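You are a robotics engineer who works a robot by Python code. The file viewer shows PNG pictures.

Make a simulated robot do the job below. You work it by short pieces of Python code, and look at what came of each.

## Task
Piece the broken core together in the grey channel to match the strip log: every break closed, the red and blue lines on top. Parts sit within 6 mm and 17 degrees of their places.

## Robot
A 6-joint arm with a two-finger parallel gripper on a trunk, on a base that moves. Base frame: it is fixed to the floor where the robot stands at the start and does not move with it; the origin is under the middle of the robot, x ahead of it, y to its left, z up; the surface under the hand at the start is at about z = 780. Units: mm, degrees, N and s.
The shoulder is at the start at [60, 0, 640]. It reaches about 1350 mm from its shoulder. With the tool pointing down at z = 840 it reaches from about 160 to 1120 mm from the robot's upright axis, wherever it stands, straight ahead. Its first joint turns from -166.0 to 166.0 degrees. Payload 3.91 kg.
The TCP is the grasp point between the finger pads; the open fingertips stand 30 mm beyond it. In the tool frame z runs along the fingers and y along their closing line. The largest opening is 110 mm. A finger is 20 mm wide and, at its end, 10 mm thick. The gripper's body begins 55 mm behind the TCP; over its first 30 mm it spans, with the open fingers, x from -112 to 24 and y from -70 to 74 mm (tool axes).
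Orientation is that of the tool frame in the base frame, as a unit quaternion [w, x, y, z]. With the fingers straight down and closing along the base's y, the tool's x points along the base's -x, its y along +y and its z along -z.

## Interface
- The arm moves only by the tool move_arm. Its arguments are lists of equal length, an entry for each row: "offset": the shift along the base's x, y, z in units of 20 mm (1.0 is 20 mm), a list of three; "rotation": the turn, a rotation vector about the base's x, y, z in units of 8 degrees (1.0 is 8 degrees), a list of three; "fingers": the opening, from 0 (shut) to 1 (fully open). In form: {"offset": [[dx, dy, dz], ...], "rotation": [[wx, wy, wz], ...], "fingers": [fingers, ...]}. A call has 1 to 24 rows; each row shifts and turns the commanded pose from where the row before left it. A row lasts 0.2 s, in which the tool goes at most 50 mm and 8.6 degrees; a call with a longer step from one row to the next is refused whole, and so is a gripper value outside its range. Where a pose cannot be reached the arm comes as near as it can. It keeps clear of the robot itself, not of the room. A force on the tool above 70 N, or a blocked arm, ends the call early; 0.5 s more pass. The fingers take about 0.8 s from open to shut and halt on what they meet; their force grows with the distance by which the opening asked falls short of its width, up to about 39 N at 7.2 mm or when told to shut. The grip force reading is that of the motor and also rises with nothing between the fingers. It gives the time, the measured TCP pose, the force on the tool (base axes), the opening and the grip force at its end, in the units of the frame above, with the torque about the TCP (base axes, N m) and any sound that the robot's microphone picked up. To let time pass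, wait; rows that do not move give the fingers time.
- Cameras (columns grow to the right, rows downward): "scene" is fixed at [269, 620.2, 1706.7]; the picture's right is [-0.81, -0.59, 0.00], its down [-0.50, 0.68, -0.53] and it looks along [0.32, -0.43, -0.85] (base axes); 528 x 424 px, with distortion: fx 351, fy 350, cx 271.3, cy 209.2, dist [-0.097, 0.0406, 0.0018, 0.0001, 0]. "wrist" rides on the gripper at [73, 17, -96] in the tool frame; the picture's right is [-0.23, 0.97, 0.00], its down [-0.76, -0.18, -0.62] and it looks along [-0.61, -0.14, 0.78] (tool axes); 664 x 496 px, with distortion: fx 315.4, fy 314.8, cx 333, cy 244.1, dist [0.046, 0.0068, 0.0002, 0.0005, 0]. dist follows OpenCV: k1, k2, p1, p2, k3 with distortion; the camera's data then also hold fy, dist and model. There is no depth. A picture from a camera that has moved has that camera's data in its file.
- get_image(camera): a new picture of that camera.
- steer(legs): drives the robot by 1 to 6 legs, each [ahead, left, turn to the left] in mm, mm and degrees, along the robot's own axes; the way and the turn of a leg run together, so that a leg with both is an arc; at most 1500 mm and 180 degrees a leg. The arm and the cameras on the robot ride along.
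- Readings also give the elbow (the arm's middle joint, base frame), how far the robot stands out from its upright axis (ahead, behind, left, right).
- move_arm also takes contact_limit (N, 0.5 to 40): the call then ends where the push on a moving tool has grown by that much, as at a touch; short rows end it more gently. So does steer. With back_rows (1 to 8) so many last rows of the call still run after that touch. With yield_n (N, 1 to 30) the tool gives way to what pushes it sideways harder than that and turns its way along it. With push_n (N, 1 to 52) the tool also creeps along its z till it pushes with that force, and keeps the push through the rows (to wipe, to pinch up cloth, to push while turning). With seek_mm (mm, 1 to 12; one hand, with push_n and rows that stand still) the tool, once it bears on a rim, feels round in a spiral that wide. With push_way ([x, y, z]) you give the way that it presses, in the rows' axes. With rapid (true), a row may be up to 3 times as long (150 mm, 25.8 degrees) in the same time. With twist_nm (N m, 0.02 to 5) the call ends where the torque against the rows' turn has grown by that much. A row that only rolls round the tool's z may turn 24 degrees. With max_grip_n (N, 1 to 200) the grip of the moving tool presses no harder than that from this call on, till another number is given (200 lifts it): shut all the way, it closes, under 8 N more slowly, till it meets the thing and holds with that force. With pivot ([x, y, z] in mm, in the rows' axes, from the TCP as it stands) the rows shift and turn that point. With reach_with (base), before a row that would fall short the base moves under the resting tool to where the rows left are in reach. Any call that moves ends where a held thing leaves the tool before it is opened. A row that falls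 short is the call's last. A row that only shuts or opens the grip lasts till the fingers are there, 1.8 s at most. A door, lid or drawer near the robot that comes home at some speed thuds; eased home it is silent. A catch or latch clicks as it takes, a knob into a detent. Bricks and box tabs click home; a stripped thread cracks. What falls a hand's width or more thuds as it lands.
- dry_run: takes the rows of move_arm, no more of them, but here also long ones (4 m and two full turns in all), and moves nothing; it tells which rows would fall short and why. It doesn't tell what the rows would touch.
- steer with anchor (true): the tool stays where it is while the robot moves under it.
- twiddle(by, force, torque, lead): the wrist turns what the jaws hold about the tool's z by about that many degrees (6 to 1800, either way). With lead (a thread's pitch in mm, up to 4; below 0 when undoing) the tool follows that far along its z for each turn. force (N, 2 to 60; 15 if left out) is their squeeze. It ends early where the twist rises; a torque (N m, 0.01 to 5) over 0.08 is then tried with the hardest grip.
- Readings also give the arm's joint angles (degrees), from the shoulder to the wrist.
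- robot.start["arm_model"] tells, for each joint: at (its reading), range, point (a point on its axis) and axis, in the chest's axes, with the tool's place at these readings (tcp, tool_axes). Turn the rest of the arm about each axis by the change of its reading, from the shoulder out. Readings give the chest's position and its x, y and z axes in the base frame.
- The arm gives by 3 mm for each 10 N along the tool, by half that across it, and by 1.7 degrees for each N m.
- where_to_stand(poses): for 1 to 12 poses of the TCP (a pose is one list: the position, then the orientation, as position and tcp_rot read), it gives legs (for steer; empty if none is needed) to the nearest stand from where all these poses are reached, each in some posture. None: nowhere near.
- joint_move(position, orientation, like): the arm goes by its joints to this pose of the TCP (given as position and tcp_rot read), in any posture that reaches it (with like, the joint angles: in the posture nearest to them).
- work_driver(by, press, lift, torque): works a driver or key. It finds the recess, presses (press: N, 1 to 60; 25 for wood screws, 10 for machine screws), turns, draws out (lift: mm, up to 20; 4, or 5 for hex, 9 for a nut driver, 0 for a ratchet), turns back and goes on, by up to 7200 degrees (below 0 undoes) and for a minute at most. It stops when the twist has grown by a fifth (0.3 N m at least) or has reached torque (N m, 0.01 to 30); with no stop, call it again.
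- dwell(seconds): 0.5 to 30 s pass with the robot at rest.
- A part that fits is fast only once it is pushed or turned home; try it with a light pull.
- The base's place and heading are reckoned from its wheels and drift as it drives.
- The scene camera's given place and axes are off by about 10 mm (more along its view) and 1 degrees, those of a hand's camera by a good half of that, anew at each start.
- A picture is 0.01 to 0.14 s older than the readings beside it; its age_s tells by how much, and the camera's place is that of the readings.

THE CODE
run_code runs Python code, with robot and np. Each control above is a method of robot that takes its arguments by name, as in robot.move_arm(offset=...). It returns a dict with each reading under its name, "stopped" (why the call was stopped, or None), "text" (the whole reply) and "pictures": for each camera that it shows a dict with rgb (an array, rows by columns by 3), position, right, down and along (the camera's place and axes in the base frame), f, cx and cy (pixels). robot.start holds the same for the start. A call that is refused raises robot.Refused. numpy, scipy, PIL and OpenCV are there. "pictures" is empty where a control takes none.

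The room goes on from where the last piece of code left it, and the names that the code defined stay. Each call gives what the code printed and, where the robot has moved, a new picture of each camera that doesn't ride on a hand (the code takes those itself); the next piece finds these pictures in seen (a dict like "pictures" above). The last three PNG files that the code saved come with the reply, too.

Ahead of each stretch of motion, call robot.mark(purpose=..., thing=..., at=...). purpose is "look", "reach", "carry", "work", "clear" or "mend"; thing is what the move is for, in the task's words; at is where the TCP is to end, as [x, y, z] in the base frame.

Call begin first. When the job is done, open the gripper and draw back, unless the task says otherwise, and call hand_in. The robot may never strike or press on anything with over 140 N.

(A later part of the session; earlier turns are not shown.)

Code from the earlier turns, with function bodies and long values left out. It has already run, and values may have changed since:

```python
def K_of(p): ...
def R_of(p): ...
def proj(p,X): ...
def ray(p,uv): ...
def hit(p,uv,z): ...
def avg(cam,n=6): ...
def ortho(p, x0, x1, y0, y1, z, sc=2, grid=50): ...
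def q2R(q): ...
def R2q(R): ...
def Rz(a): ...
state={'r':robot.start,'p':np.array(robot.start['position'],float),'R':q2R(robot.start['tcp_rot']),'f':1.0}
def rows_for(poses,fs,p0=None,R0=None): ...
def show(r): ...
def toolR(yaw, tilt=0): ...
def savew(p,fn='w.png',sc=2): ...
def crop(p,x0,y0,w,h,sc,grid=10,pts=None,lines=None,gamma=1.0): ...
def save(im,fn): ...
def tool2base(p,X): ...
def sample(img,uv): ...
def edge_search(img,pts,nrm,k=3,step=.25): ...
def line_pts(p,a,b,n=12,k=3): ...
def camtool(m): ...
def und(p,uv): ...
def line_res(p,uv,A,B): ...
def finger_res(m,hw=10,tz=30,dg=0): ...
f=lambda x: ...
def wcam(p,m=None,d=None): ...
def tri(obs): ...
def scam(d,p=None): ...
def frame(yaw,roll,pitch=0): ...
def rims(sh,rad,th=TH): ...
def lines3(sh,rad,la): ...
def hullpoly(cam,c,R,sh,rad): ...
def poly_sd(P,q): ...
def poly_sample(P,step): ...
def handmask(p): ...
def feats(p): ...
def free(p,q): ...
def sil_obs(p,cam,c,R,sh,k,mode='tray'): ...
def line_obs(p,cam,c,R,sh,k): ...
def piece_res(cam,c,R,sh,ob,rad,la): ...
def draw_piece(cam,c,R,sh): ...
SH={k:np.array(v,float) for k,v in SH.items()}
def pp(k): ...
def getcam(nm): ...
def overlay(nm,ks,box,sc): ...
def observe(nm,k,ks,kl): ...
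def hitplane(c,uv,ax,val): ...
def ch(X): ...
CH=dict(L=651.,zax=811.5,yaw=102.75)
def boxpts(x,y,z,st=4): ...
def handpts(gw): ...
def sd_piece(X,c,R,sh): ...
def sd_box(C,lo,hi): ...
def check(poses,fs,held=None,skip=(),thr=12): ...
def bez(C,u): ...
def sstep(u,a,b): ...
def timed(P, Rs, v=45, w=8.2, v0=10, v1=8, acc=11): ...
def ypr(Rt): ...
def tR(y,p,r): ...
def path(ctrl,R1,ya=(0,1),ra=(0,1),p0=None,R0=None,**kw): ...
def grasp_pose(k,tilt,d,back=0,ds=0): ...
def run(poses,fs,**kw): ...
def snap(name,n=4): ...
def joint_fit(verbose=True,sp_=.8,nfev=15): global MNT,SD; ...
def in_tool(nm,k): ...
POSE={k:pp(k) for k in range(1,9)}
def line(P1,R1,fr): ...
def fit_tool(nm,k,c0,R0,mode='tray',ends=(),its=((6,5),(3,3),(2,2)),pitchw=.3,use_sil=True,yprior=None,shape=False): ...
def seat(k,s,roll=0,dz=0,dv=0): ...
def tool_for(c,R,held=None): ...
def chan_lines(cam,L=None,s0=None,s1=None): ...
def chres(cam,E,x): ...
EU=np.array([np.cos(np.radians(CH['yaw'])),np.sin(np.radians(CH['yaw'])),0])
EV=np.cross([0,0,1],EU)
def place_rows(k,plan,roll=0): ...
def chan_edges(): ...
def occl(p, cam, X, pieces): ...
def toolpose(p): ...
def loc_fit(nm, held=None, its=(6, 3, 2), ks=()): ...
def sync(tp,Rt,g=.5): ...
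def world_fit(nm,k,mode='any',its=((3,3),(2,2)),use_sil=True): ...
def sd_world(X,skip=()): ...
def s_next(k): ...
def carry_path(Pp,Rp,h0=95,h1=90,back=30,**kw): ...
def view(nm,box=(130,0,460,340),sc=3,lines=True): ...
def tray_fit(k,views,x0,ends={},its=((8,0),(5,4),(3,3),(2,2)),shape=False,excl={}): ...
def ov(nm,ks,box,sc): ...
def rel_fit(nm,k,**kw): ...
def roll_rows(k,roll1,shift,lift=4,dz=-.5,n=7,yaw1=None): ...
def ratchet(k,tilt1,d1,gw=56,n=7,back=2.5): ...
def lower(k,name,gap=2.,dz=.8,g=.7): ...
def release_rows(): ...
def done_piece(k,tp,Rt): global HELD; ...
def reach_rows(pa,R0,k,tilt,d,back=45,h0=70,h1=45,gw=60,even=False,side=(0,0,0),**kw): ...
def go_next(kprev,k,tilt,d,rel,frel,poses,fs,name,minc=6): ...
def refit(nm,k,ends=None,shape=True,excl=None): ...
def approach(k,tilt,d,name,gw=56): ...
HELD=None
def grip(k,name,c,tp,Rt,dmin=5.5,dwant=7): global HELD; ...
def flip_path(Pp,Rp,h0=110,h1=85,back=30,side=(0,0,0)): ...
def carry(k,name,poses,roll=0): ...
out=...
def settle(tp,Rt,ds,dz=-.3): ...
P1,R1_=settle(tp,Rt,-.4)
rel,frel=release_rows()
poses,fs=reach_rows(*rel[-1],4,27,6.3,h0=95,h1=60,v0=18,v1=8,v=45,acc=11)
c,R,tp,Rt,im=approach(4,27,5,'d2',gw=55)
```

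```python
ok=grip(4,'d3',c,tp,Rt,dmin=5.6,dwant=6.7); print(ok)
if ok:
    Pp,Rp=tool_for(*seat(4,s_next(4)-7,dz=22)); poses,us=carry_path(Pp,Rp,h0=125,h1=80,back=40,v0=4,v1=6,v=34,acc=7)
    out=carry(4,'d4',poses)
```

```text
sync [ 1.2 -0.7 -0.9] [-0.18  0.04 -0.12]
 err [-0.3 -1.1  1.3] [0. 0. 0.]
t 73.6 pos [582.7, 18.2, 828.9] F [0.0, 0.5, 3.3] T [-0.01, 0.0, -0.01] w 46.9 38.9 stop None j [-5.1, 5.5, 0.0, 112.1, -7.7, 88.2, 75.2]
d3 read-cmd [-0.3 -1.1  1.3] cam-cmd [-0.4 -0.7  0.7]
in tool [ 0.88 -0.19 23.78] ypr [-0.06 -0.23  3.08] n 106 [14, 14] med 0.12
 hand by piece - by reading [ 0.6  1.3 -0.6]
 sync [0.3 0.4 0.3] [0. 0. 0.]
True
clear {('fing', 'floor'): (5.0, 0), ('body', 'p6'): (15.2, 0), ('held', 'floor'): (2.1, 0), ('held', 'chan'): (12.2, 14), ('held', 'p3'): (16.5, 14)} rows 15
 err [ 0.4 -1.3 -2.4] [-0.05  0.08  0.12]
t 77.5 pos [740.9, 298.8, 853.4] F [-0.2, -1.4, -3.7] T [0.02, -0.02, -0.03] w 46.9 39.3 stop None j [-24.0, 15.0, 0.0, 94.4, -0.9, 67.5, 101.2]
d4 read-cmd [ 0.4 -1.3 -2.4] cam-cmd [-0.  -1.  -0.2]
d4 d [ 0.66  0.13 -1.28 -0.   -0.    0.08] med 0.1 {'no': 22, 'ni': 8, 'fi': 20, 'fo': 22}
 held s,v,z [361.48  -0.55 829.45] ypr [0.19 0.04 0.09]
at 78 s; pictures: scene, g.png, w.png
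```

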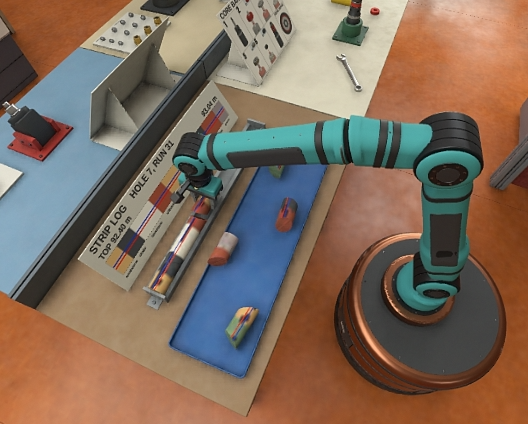

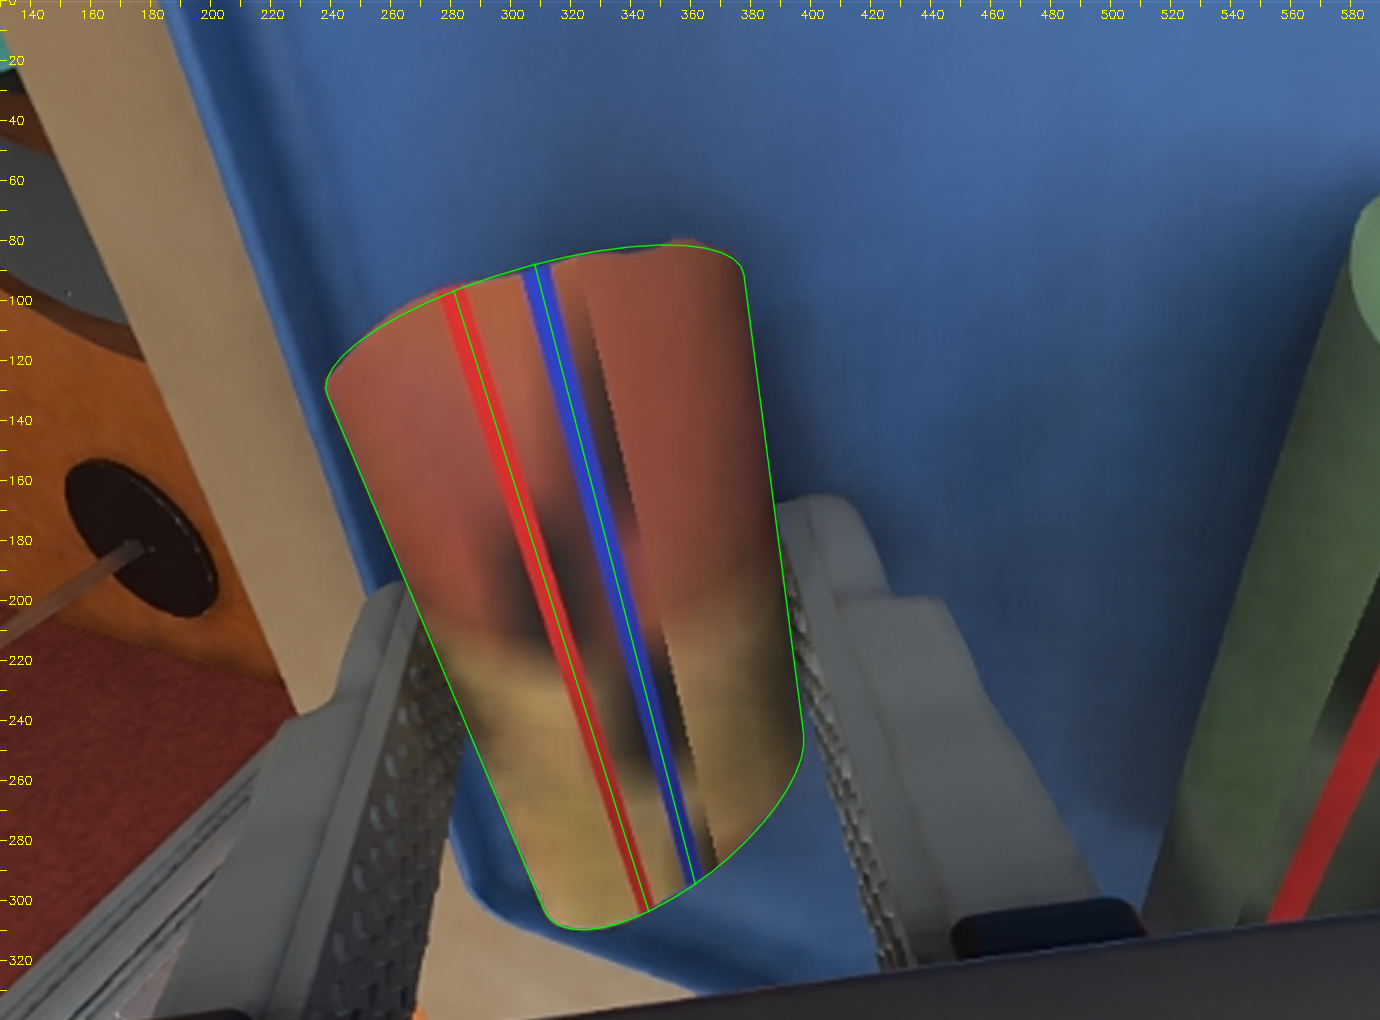

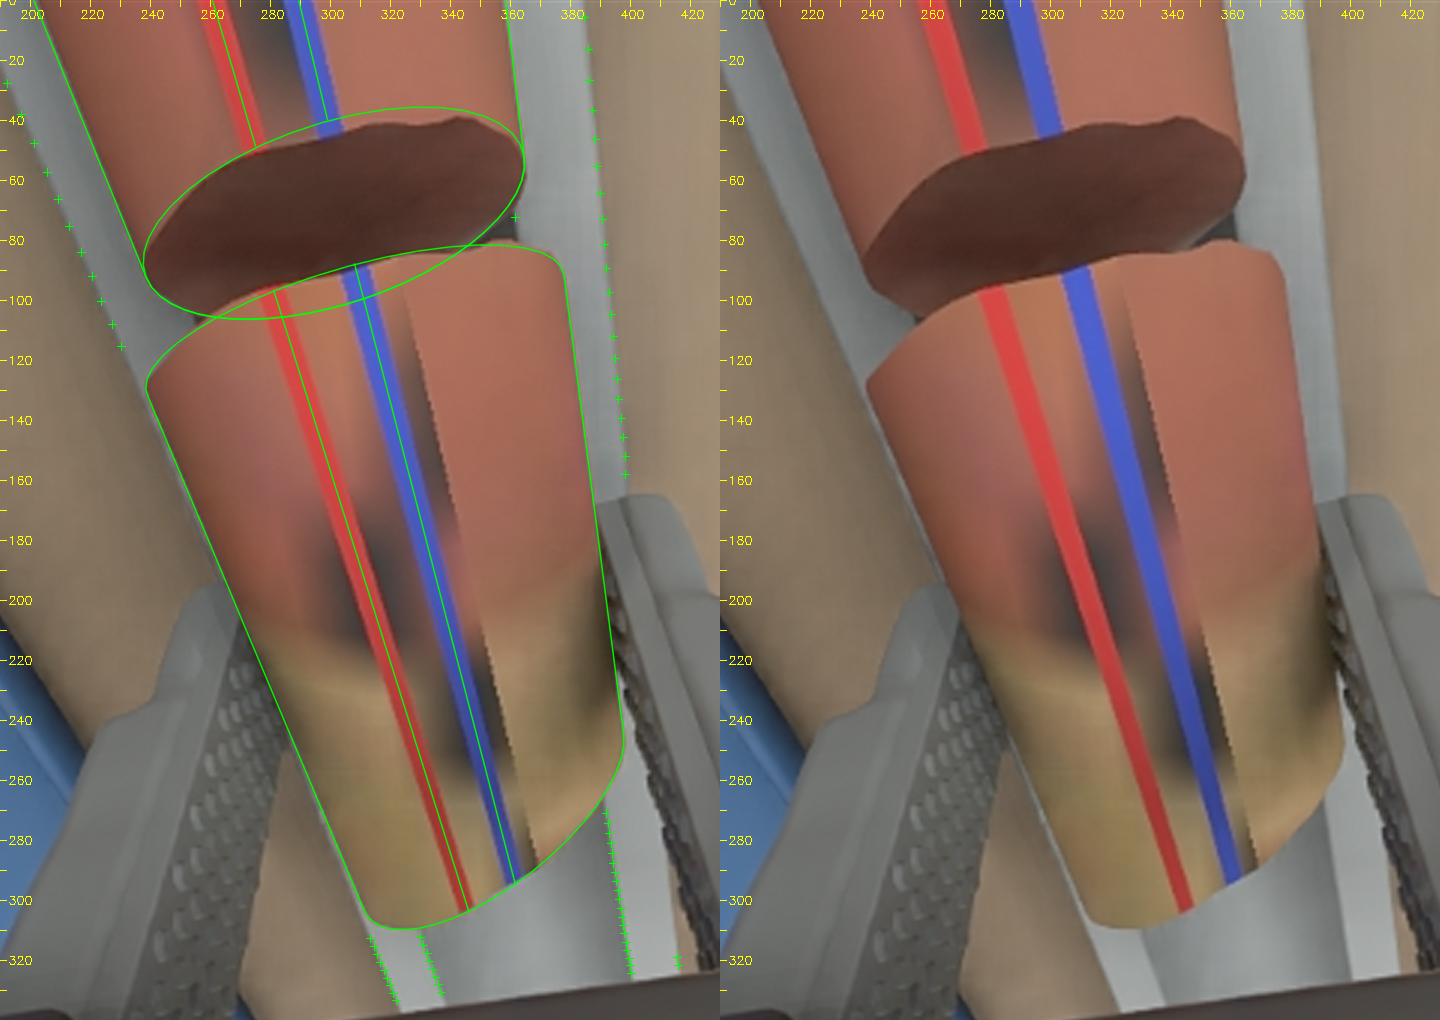

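```python
tp,Rt=out
tp,Rt=lower(4,'d5',gap=1.5,dz=.3)
```

```text
sync [ 0.8 -1.  -2.5] [-0.05  0.08  0.19]
clear {('held', 'chan'): (0.4, 5), ('held', 'p3'): (1.1, 5), ('fing', 'chan'): (1.4, 5), ('held', 'floor'): (3.2, 5)} rows 6
 err [0.3 1.3 1. ] [ 0.22 -0.13  0.03]
t 79.1 pos [739.6, 306.7, 835.1] F [0.2, -0.4, -1.2] T [-0.01, -0.02, 0.0] w 46.9 39.0 stop None j [-24.5, 15.4, 0.0, 95.8, -0.8, 65.2, 101.7]
d5 read-cmd [0.3 1.3 1. ] cam-cmd [-0.8  0.3  2.1]
d5 d [ 0.07  0.02 -1.14 -0.05  0.    0.18] med 0.17 {'no': 39, 'ni': 7, 'fi': 17, 'fo': 16}
 held s,v,z [369.02  -0.11 810.72] ypr [ 0.21 -0.13 -0.16]
 shut at s 369.7
at 79 s; pictures: scene, w.png
```

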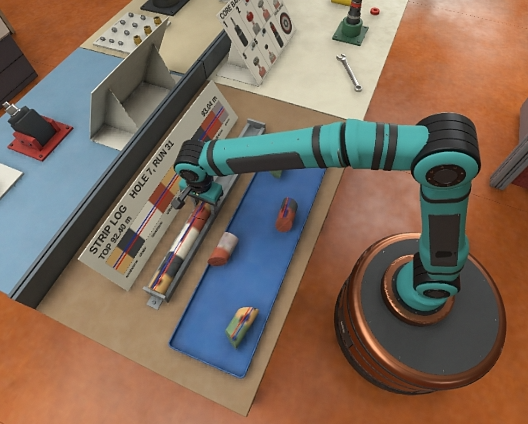

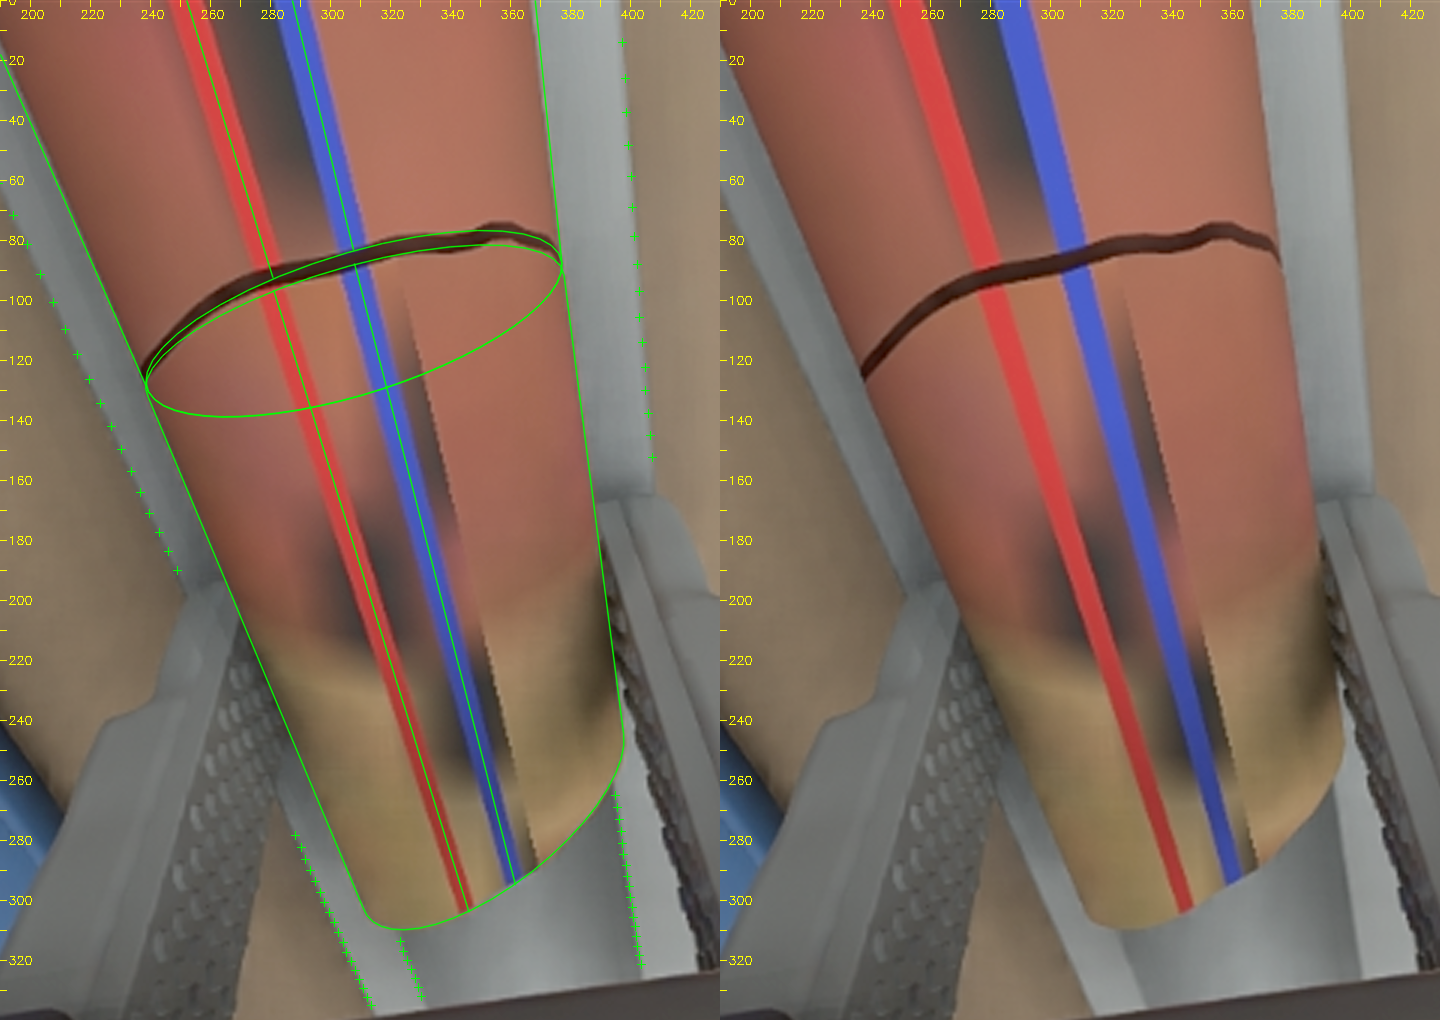

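```python
def slide(k,name,ds,dz=0,dv=0):
    sync(tp,Rt,1.); P1=tp+EU*ds+EV*dv+[0,0,dz]
    r=run([(P1,Rt)]*3,0); snap(name); out=loc_fit(name,HELD,its=(3,2))
    save(view(name,(190,0,240,340),3,lines=False),'w.png'); return out
tp,Rt=slide(4,'d6',2.0)
```

```text
sync [-0.1  0.8  0.4] [ 0.17 -0.13  0.21]
 err [-0.4 -0.6  0.6] [ 0.05 -0.   -0.18]
t 79.9 pos [738.3, 307.6, 835.1] F [-0.6, -0.3, -0.9] T [-0.04, 0.06, 0.02] w 46.9 39.6 stop None j [-24.6, 15.5, 0.0, 95.8, -0.9, 65.3, 101.8]
d6 read-cmd [-0.4 -0.6  0.6] cam-cmd [-1.5 -1.9 -0.9]
d6 d [ 0.45  0.1   0.14 -0.13 -0.01  0.24] med 0.19 {'no': 41, 'ni': 7, 'fi': 17, 'fo': 17}
 held s,v,z [370.01   0.61 810.71] ypr [ 0.27 -0.06 -0.15]
at 80 s; pictures: scene, w.png
```

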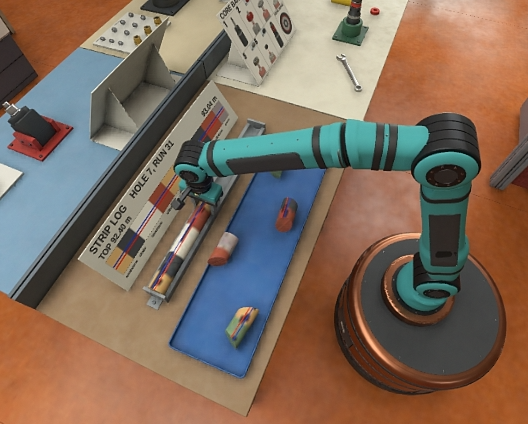

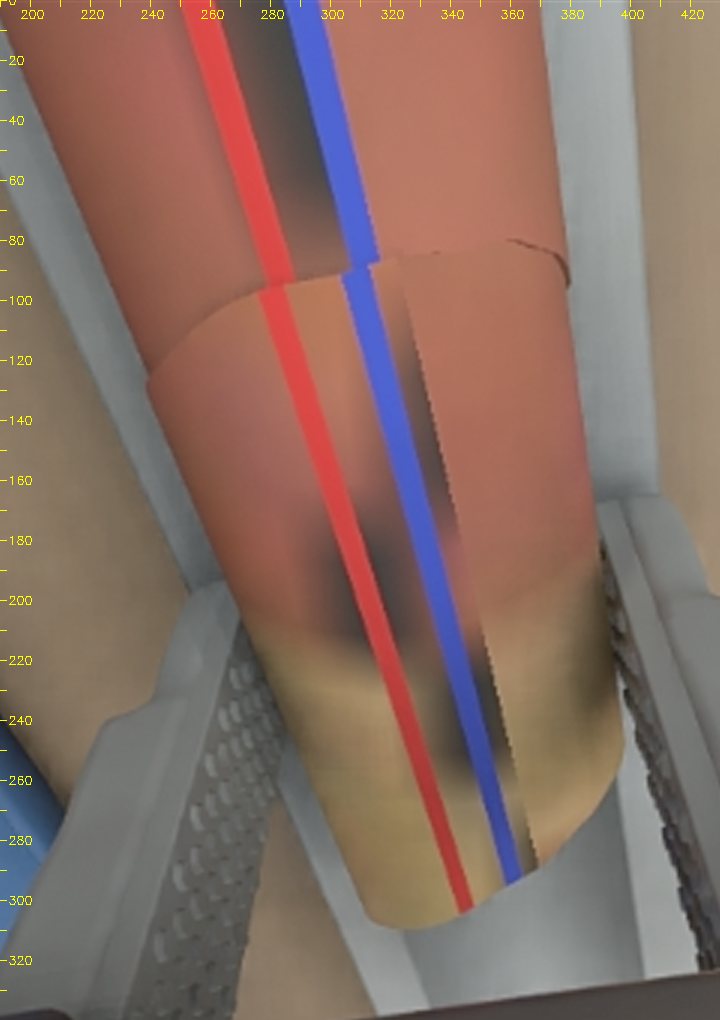

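```python
sync(tp,Rt,.6); done_piece(4,tp,Rt)
c_,R_=POSE[5]; POSE[5]=(c_+[-.8,-1,0],R_)
rel,frel=release_rows()
poses,fs=reach_rows(*rel[-1],5,15,7,even=True,h0=120,h1=60,w=8.55,v0=26,v1=18,acc=24)
print(len(poses),robot.dry_run(**rows_for(poses[:24],fs[:24],*rel[-1]))['text'])
state['from']=poses[-1]+(.55,); check([grasp_pose(5,15,7,back=b) for b in(30,20,10,0)],56/110); del state['from']
if go_next(4,5,15,7,rel,frel,poses,fs,'e1'):
    loc_fit('e1r'); c,R,im=world_fit('e1r',4)
    save(ov('e1',[5],(130,0,460,340),3),'w.png'); save(view('e1r',(190,0,240,340),lines=False),'w2.png')
```

```text
sync [-0.5 -1.1 -0. ] [-0.07 -0.01  0.06]
22 every row is in reach
clear {('fing', 'p5'): (4.2, 3), ('fing', 'floor'): (7.0, 3)} rows 4
clear {('fing', 'p4'): (9.3, 0)} rows 22
 err [-1.8 -0.2  0.9] [-0.01  0.23 -0.22]
t 81.4 pos [735.6, 307.1, 853.3] F [0.0, -0.5, 0.3] T [-0.05, 0.02, -0.01] w 56.0 0.1 stop None j [-24.6, 14.9, 0.0, 94.7, -0.9, 67.1, 101.8]
e1r read-cmd [-1.8 -0.2  0.9] cam-cmd [-1.4 -0.5  0. ]
 err [-0.4 -0.2 -0.2] [-0.05  0.19 -0.18]
t 86.3 pos [427.7, 514.2, 872.3] F [-0.2, -0.5, 0.3] T [-0.01, -0.03, 0.0] w 59.8 0.1 stop None j [-58.3, 2.4, 0.0, 109.2, -13.8, 59.9, -30.9]
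e1 read-cmd [-0.4 -0.2 -0.2] cam-cmd [-1.5  2.3 -0.3]
e1r d [ 0.61  0.13 -1.01 -0.06  0.    0.21] med 0.15 {'no': 55, 'ni': 17, 'fi': 26, 'fo': 38}
in tool [ 0.58  1.23 41.86] ypr [-0.25 -0.3   3.22] n 141 [14, 14] med 0.13
 piece 4 s,v,z [370.11   0.08 810.14] ypr [ 0.05 -0.16  0.23]
at 86 s; pictures: scene, w.png, w2.png
```

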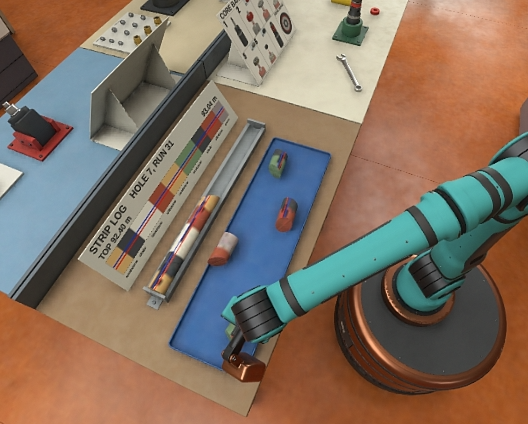

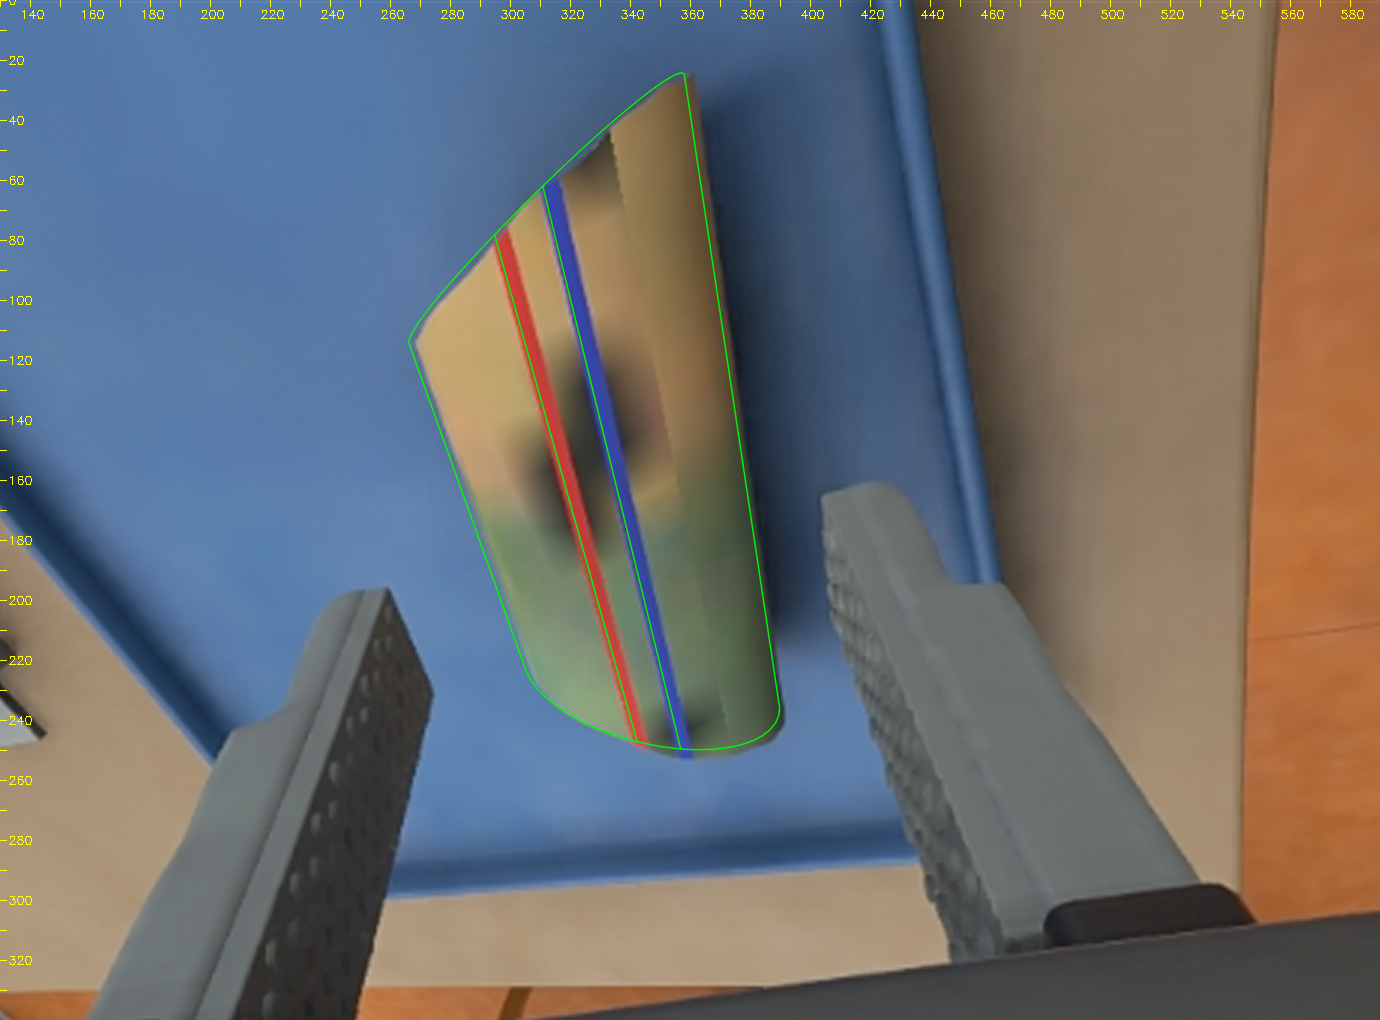

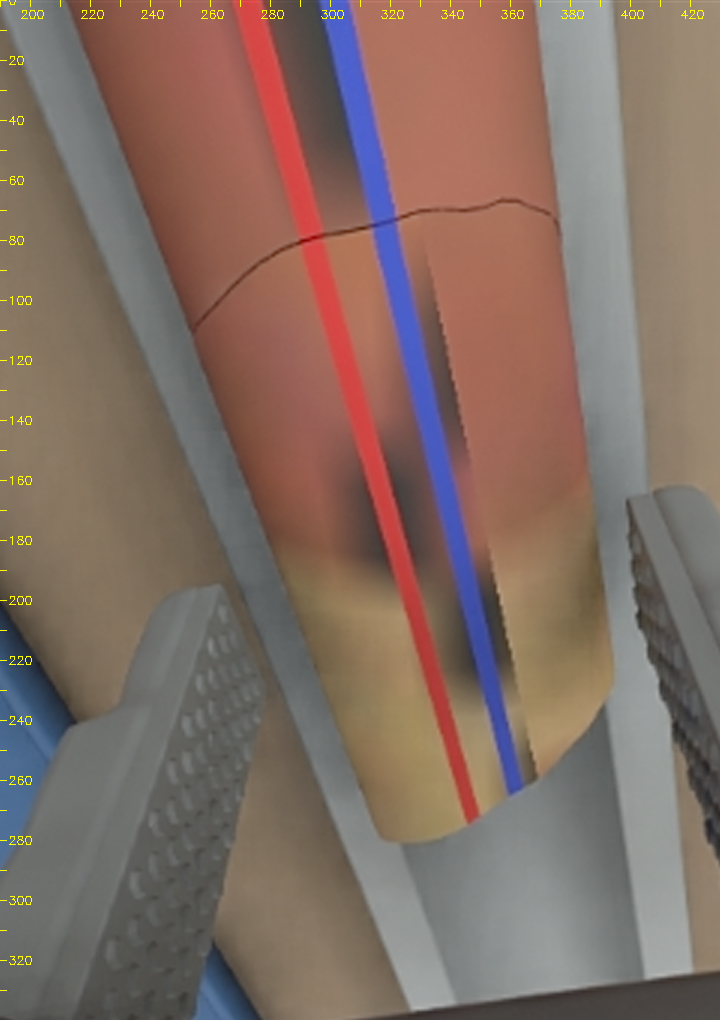

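```python
POSE[4]=seat(4,370.1)
tp,Rt=refit('e1',5); print(SH[5])
sync(tp,Rt,.7)
c,R,tp,Rt,im=approach(5,15,6.8,'e2')
out=None
if abs(c[1])<3 and 20<c[2]<27:
    ok=grip(5,'e3',c,tp,Rt,dmin=5.8,dwant=7); print(ok)
    if ok:
        Pp,Rp=tool_for(*seat(5,s_next(5)-8,dz=22)); poses,us=flip_path(Pp,Rp,h0=150,h1=110,back=35)
        out=carry(5,'e4',poses)
else: save(im,'w.png')
```

```text
5 [444.61 516.86 -84.78  15.13] dshape [ 0.487 -0.006  0.005  0.012 -0.004] dcam [-0.   0.   0.1] s,v [639.6 240.7]
[42.250534   -0.50099799  0.24676681  0.50245139  0.05969933]
 sync [-0.9  1.  -0.1] [-0.05  0.19 -0.18]
clear {('fing', 'p5'): (4.2, 4), ('fing', 'floor'): (7.2, 4)} rows 5
 err [1.4 0.1 0.8] [-0.05  0.19  0.09]
t 87.7 pos [440.0, 516.4, 830.1] F [-0.7, 0.2, 0.2] T [0.01, -0.01, 0.0] w 55.9 0.0 stop None j [-57.4, 4.4, 0.0, 111.4, -14.3, 55.6, -30.7]
e2 read-cmd [1.4 0.1 0.8] cam-cmd [ 0.3 -0.4  0.6]
in tool [-0.04  0.77 24.18] ypr [-0.18  0.04  0.52] n 152 [14, 14] med 0.18
 hand by piece - by reading [-0.3  0.2  0.4]
 sync [0.6 0.  1.2] [-0.05  0.19  0.09]
 err [ 2.3 -0.4 -0.3] [ 0.05 -0.16 -0.32]
t 89.2 pos [441.8, 516.0, 829.0] F [-0.4, -1.7, 0.5] T [0.02, 0.04, 0.03] w 47.0 39.0 stop None j [-57.4, 4.5, 0.0, 111.6, -14.4, 55.4, -30.2]
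e3 read-cmd [ 2.3 -0.4 -0.3] cam-cmd [-0.1 -0.7  0.3]
in tool [-0.04 -0.21 22.67] ypr [ 0.02  0.04 -0.04] n 120 [13, 14] med 0.14
 hand by piece - by reading [-2.   0.4 -0.6]
 sync [-0.9 -0.1 -0.6] [ 0.05 -0.16 -0.32]
True
clear {('fing', 'floor'): (10.2, 0), ('held', 'floor'): (2.0, 0), ('held', 'p4'): (5.4, 19), ('held', 'chan'): (12.1, 21)} rows 22
 err [-0.1 -1.1 -2.4] [-0.07  0.27 -0.21]
t 94.1 pos [759.5, 222.2, 852.3] F [0.6, 0.8, -3.6] T [-0.05, 0.02, -0.01] w 47.0 39.1 stop None j [-17.7, 15.1, 0.0, 94.3, 0.0, 70.6, 94.9]
e4 read-cmd [-0.1 -1.1 -2.4] cam-cmd [-1.3  0.1 -1.5]
e4 d [ 0.5   0.11 -0.06 -0.05  0.    0.22] med 0.16 {'no': 28, 'ni': 8, 'fi': 8, 'fo': 19}
 held s,v,z [282.38   0.36 829.99] ypr [0.01 0.05 0.29]
at 94 s; pictures: scene, g.png, w.png
```

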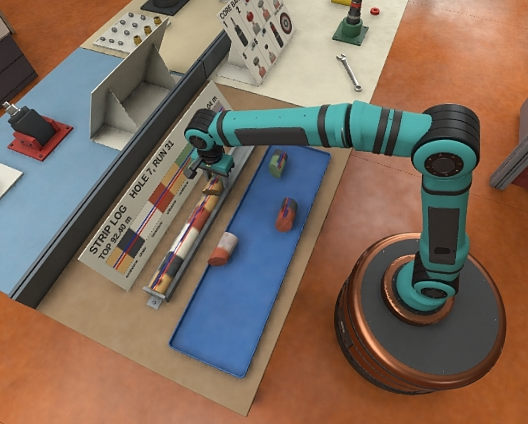

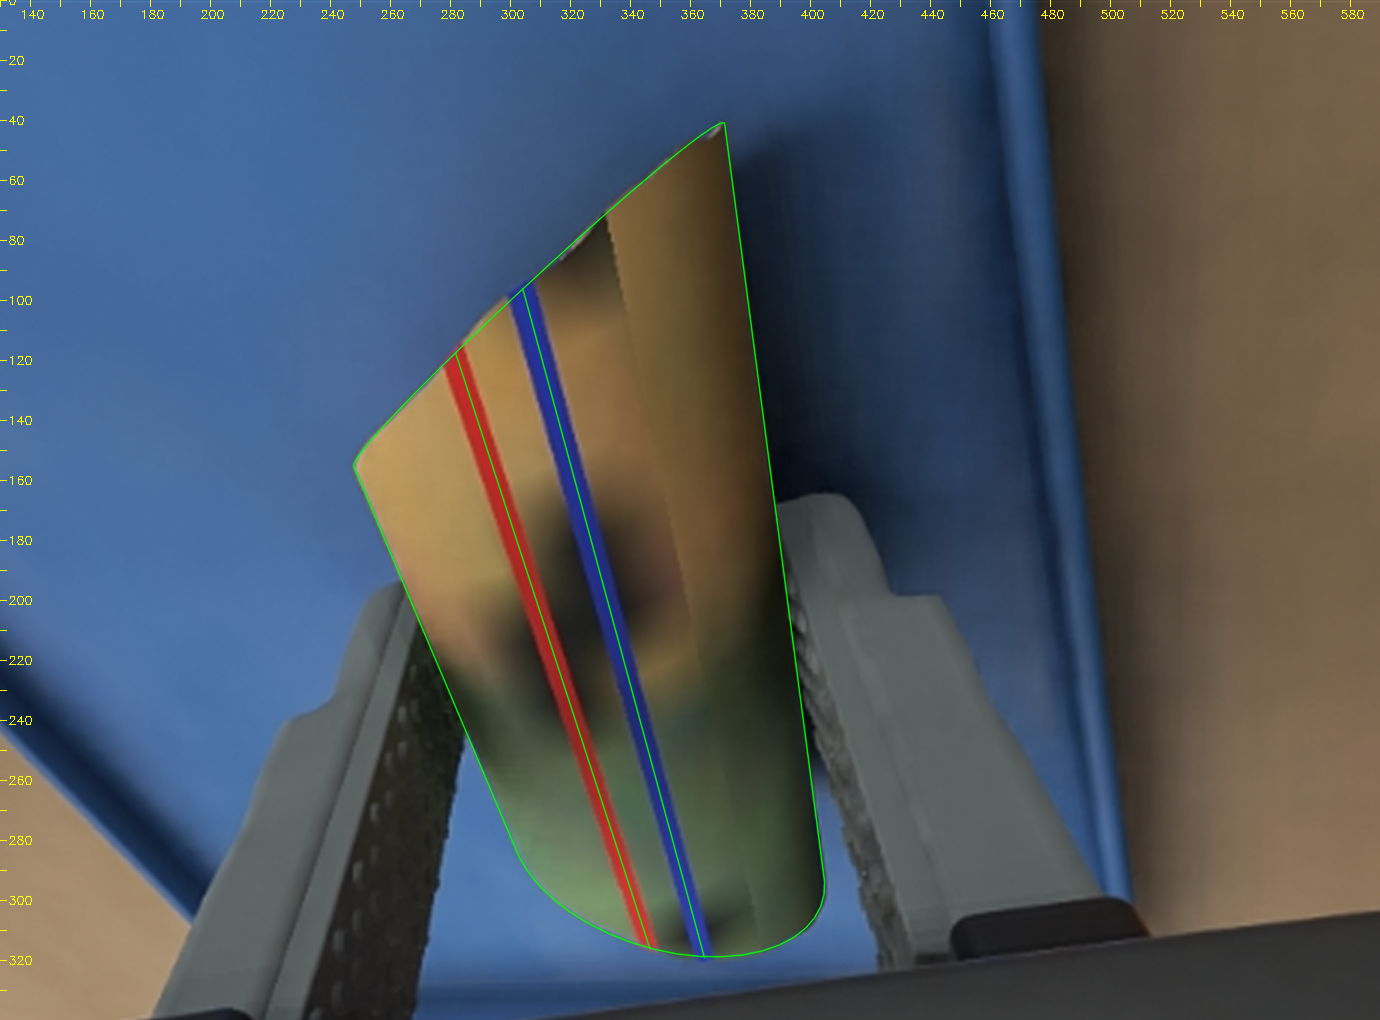

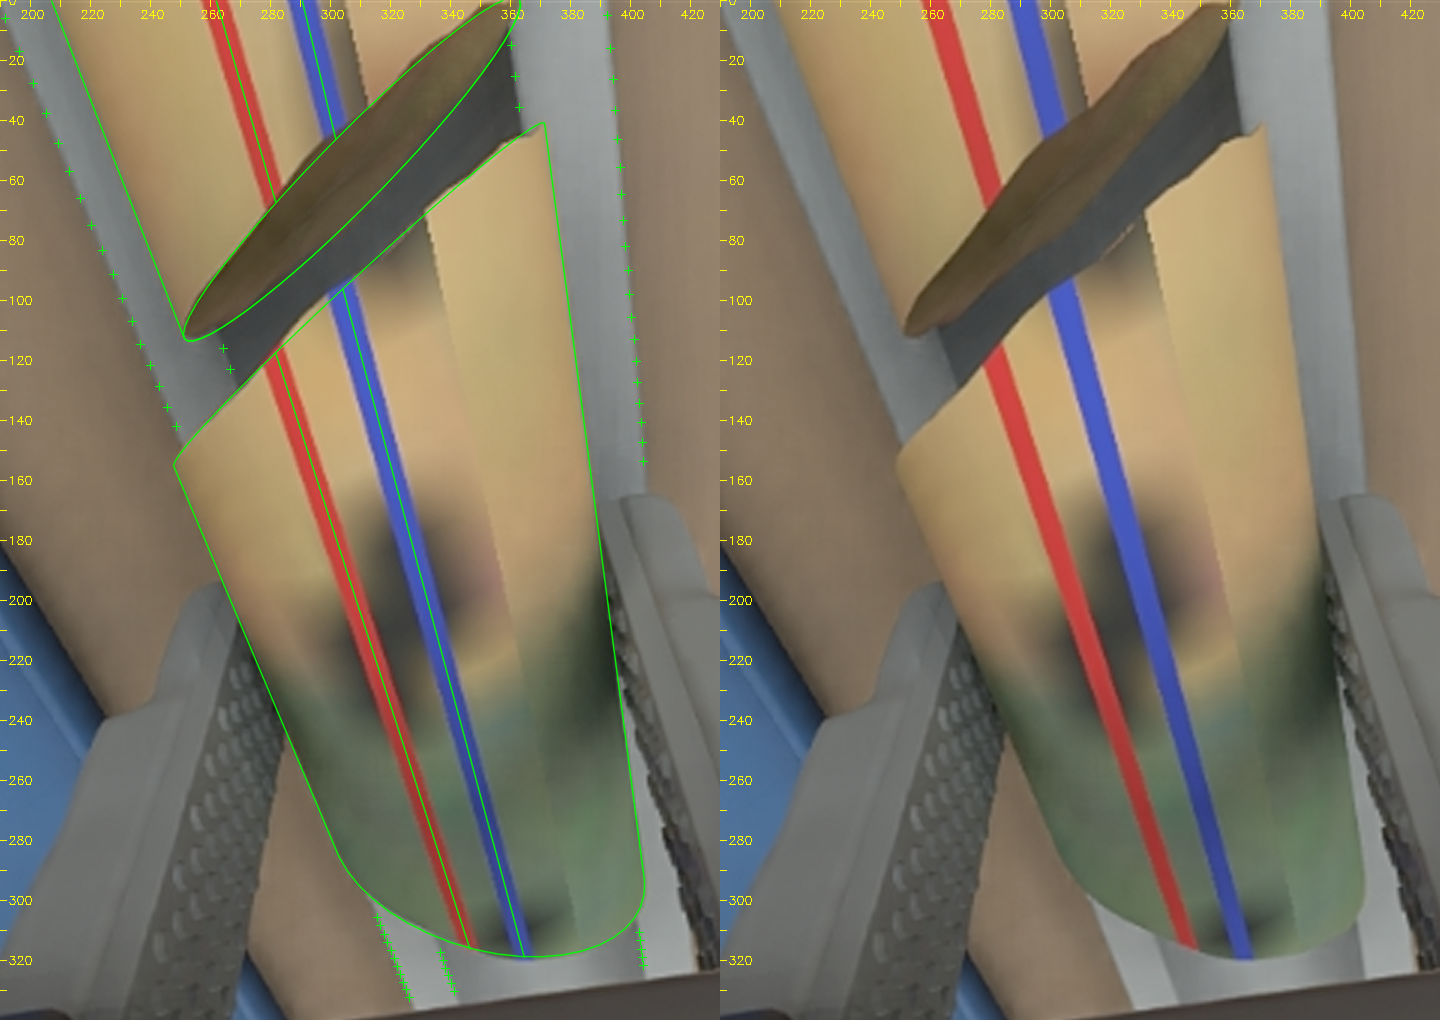

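```python
tp,Rt=out
tp,Rt=lower(5,'e5',gap=.8,dz=.3)
```

```text
sync [-0.2 -0.4 -2. ] [-0.12  0.27  0.01]
clear {('held', 'chan'): (0.4, 5), ('held', 'p4'): (0.7, 5), ('fing', 'chan'): (2.0, 5), ('held', 'floor'): (3.2, 5)} rows 6
 err [ 0.6 -0.7  1.3] [-0.07  0.27 -0.14]
t 95.7 pos [758.5, 229.6, 834.3] F [0.0, -0.8, -3.2] T [-0.01, -0.02, -0.03] w 47.0 39.0 stop None j [-18.3, 15.8, 0.0, 95.4, 0.0, 68.9, 95.5]
e5 read-cmd [ 0.6 -0.7  1.3] cam-cmd [0.1 0.8 1.5]
e5 d [ 0.49  0.1  -0.74 -0.03  0.    0.13] med 0.14 {'no': 41, 'ni': 8, 'fi': 4, 'fo': 17}
 held s,v,z [289.88  -0.74 810.96] ypr [-0.02  0.04  0.29]
 shut at s 290.7
at 96 s; pictures: scene, w.png
```

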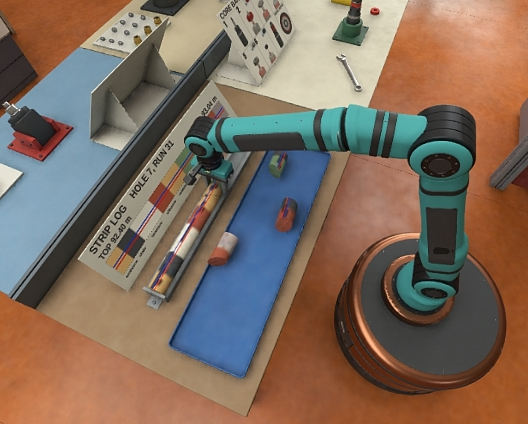

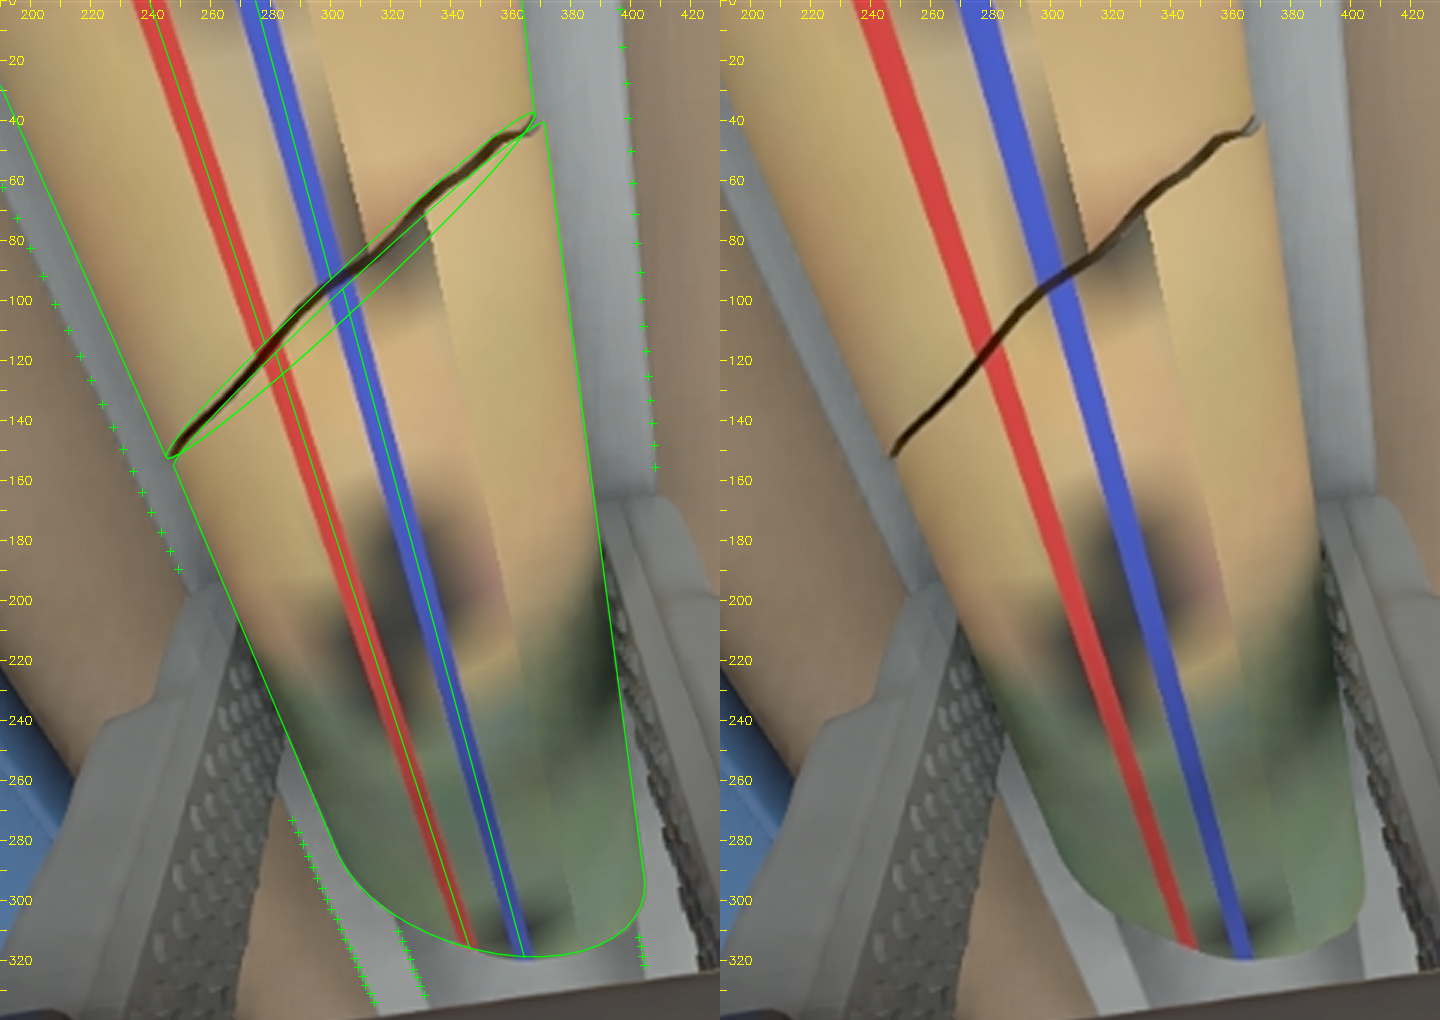

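```python
tp,Rt=slide(5,'e6',1.4,dz=-1.0,dv=.4)
```

```text
sync [0.8 0.1 0.7] [-0.1   0.27 -0.02]
 err [ 0.5 -0.8  1.9] [ 0.03 -0.   -0.13]
t 96.3 pos [758.6, 230.9, 834.5] F [-1.4, -1.3, -2.6] T [-0.04, 0.02, -0.07] w 47.0 39.7 stop None j [-18.3, 15.8, 0.0, 95.5, 0.0, 68.8, 95.6]
e6 read-cmd [ 0.5 -0.8  1.9] cam-cmd [-0.5 -0.2  1.7]
e6 d [ 0.18  0.04 -1.51 -0.04  0.01  0.12] med 0.19 {'no': 40, 'ni': 9, 'fi': 5, 'fo': 16}
 held s,v,z [290.76  -0.42 810.25] ypr [-0.02  0.05  0.3 ]
at 96 s; pictures: scene, w.png
```

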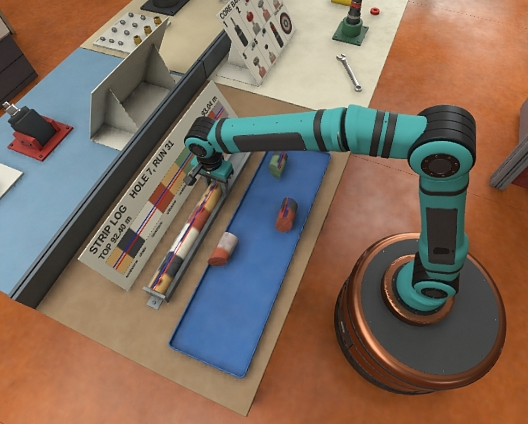

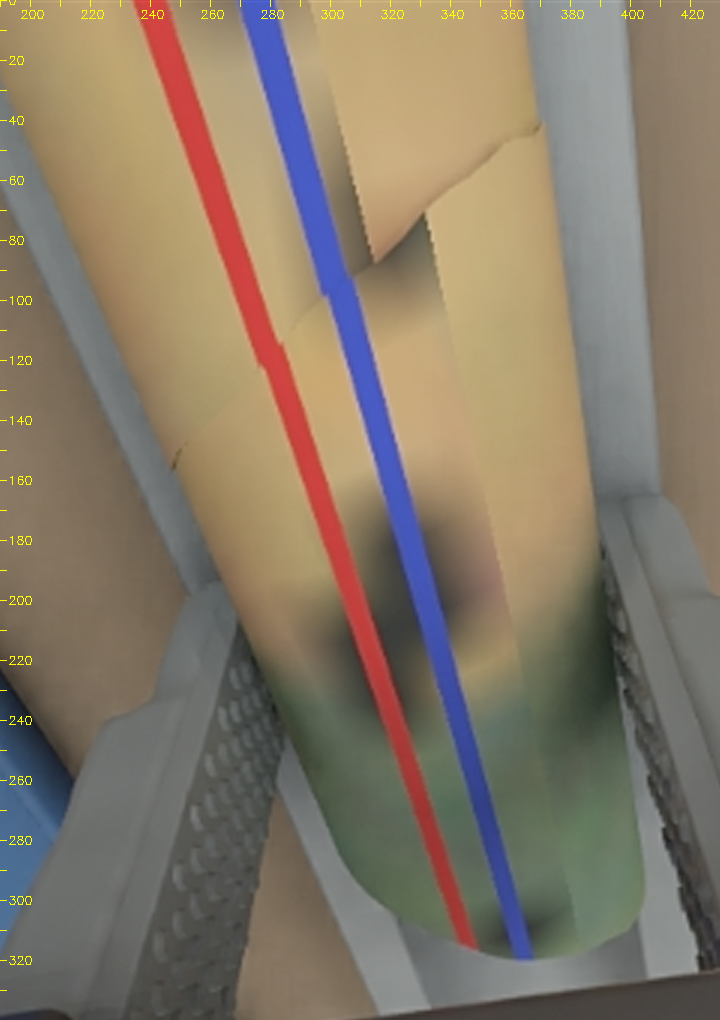

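```python
sync(tp,Rt,.6); done_piece(5,tp,Rt)
rel,frel=release_rows()
poses,fs=reach_rows(*rel[-1],6,-27,6.3,h0=85,h1=55,v0=18,v1=8,v=42,acc=10)
print(len(poses),robot.dry_run(**rows_for(poses[:24],fs[:24],*rel[-1]))['text'])
state['from']=poses[-1]+(.55,); check([grasp_pose(6,-27,6.3,back=b) for b in(30,20,10,0)],55/110); del state['from']
if go_next(5,6,-27,6.3,rel,frel,poses,fs,'f1'):
    loc_fit('f1r'); c,R,im=world_fit('f1r',5)
    save(ov('f1',[6],(130,0,460,340),3),'w.png'); save(view('f1r',(190,0,240,340),lines=False),'w2.png')
```

```text
sync [ 0.2 -0.5  0.3] [-0.01  0.01 -0.  ]
9 every row is in reach
clear {('fing', 'p6'): (3.7, 3), ('fing', 'floor'): (1.0, 3)} rows 4
clear {('fing', 'p4'): (17.2, 0), ('fing', 'p5'): (8.7, 0)} rows 9
 err [ 0.  -0.1 -1.2] [ 0.33 -0.38 -0.12]
t 97.9 pos [758.3, 231.4, 849.6] F [-0.3, -0.4, 0.0] T [-0.03, -0.01, -0.01] w 55.9 0.0 stop None j [-18.4, 15.2, 0.0, 94.4, 0.1, 70.0, 95.5]
f1r read-cmd [ 0.  -0.1 -1.2] cam-cmd [-0.1  0.9 -0.9]
 err [1.9 0.8 0.1] [ 0.01  0.1  -0.34]
t 100.9 pos [636.2, 30.7, 868.2] F [1.1, -0.8, 0.2] T [-0.02, 0.02, 0.0] w 59.7 0.1 stop None j [-0.3, -7.6, 0.0, 121.7, 12.2, 40.6, 65.1]
f1 read-cmd [1.9 0.8 0.1] cam-cmd [0.7 1.  0.5]
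f1r d [-0.09 -0.02  0.12 -0.05  0.01  0.12] med 0.12 {'no': 54, 'ni': 18, 'fi': 14, 'fo': 39}
in tool [-1.32 -0.77 39.94] ypr [0.15 0.25 0.06] n 136 [14, 14] med 0.14
 piece 5 s,v,z [290.26  -0.09 809.91] ypr [ 0.1   0.06 -0.02]
at 101 s; pictures: scene, w.png, w2.png
```

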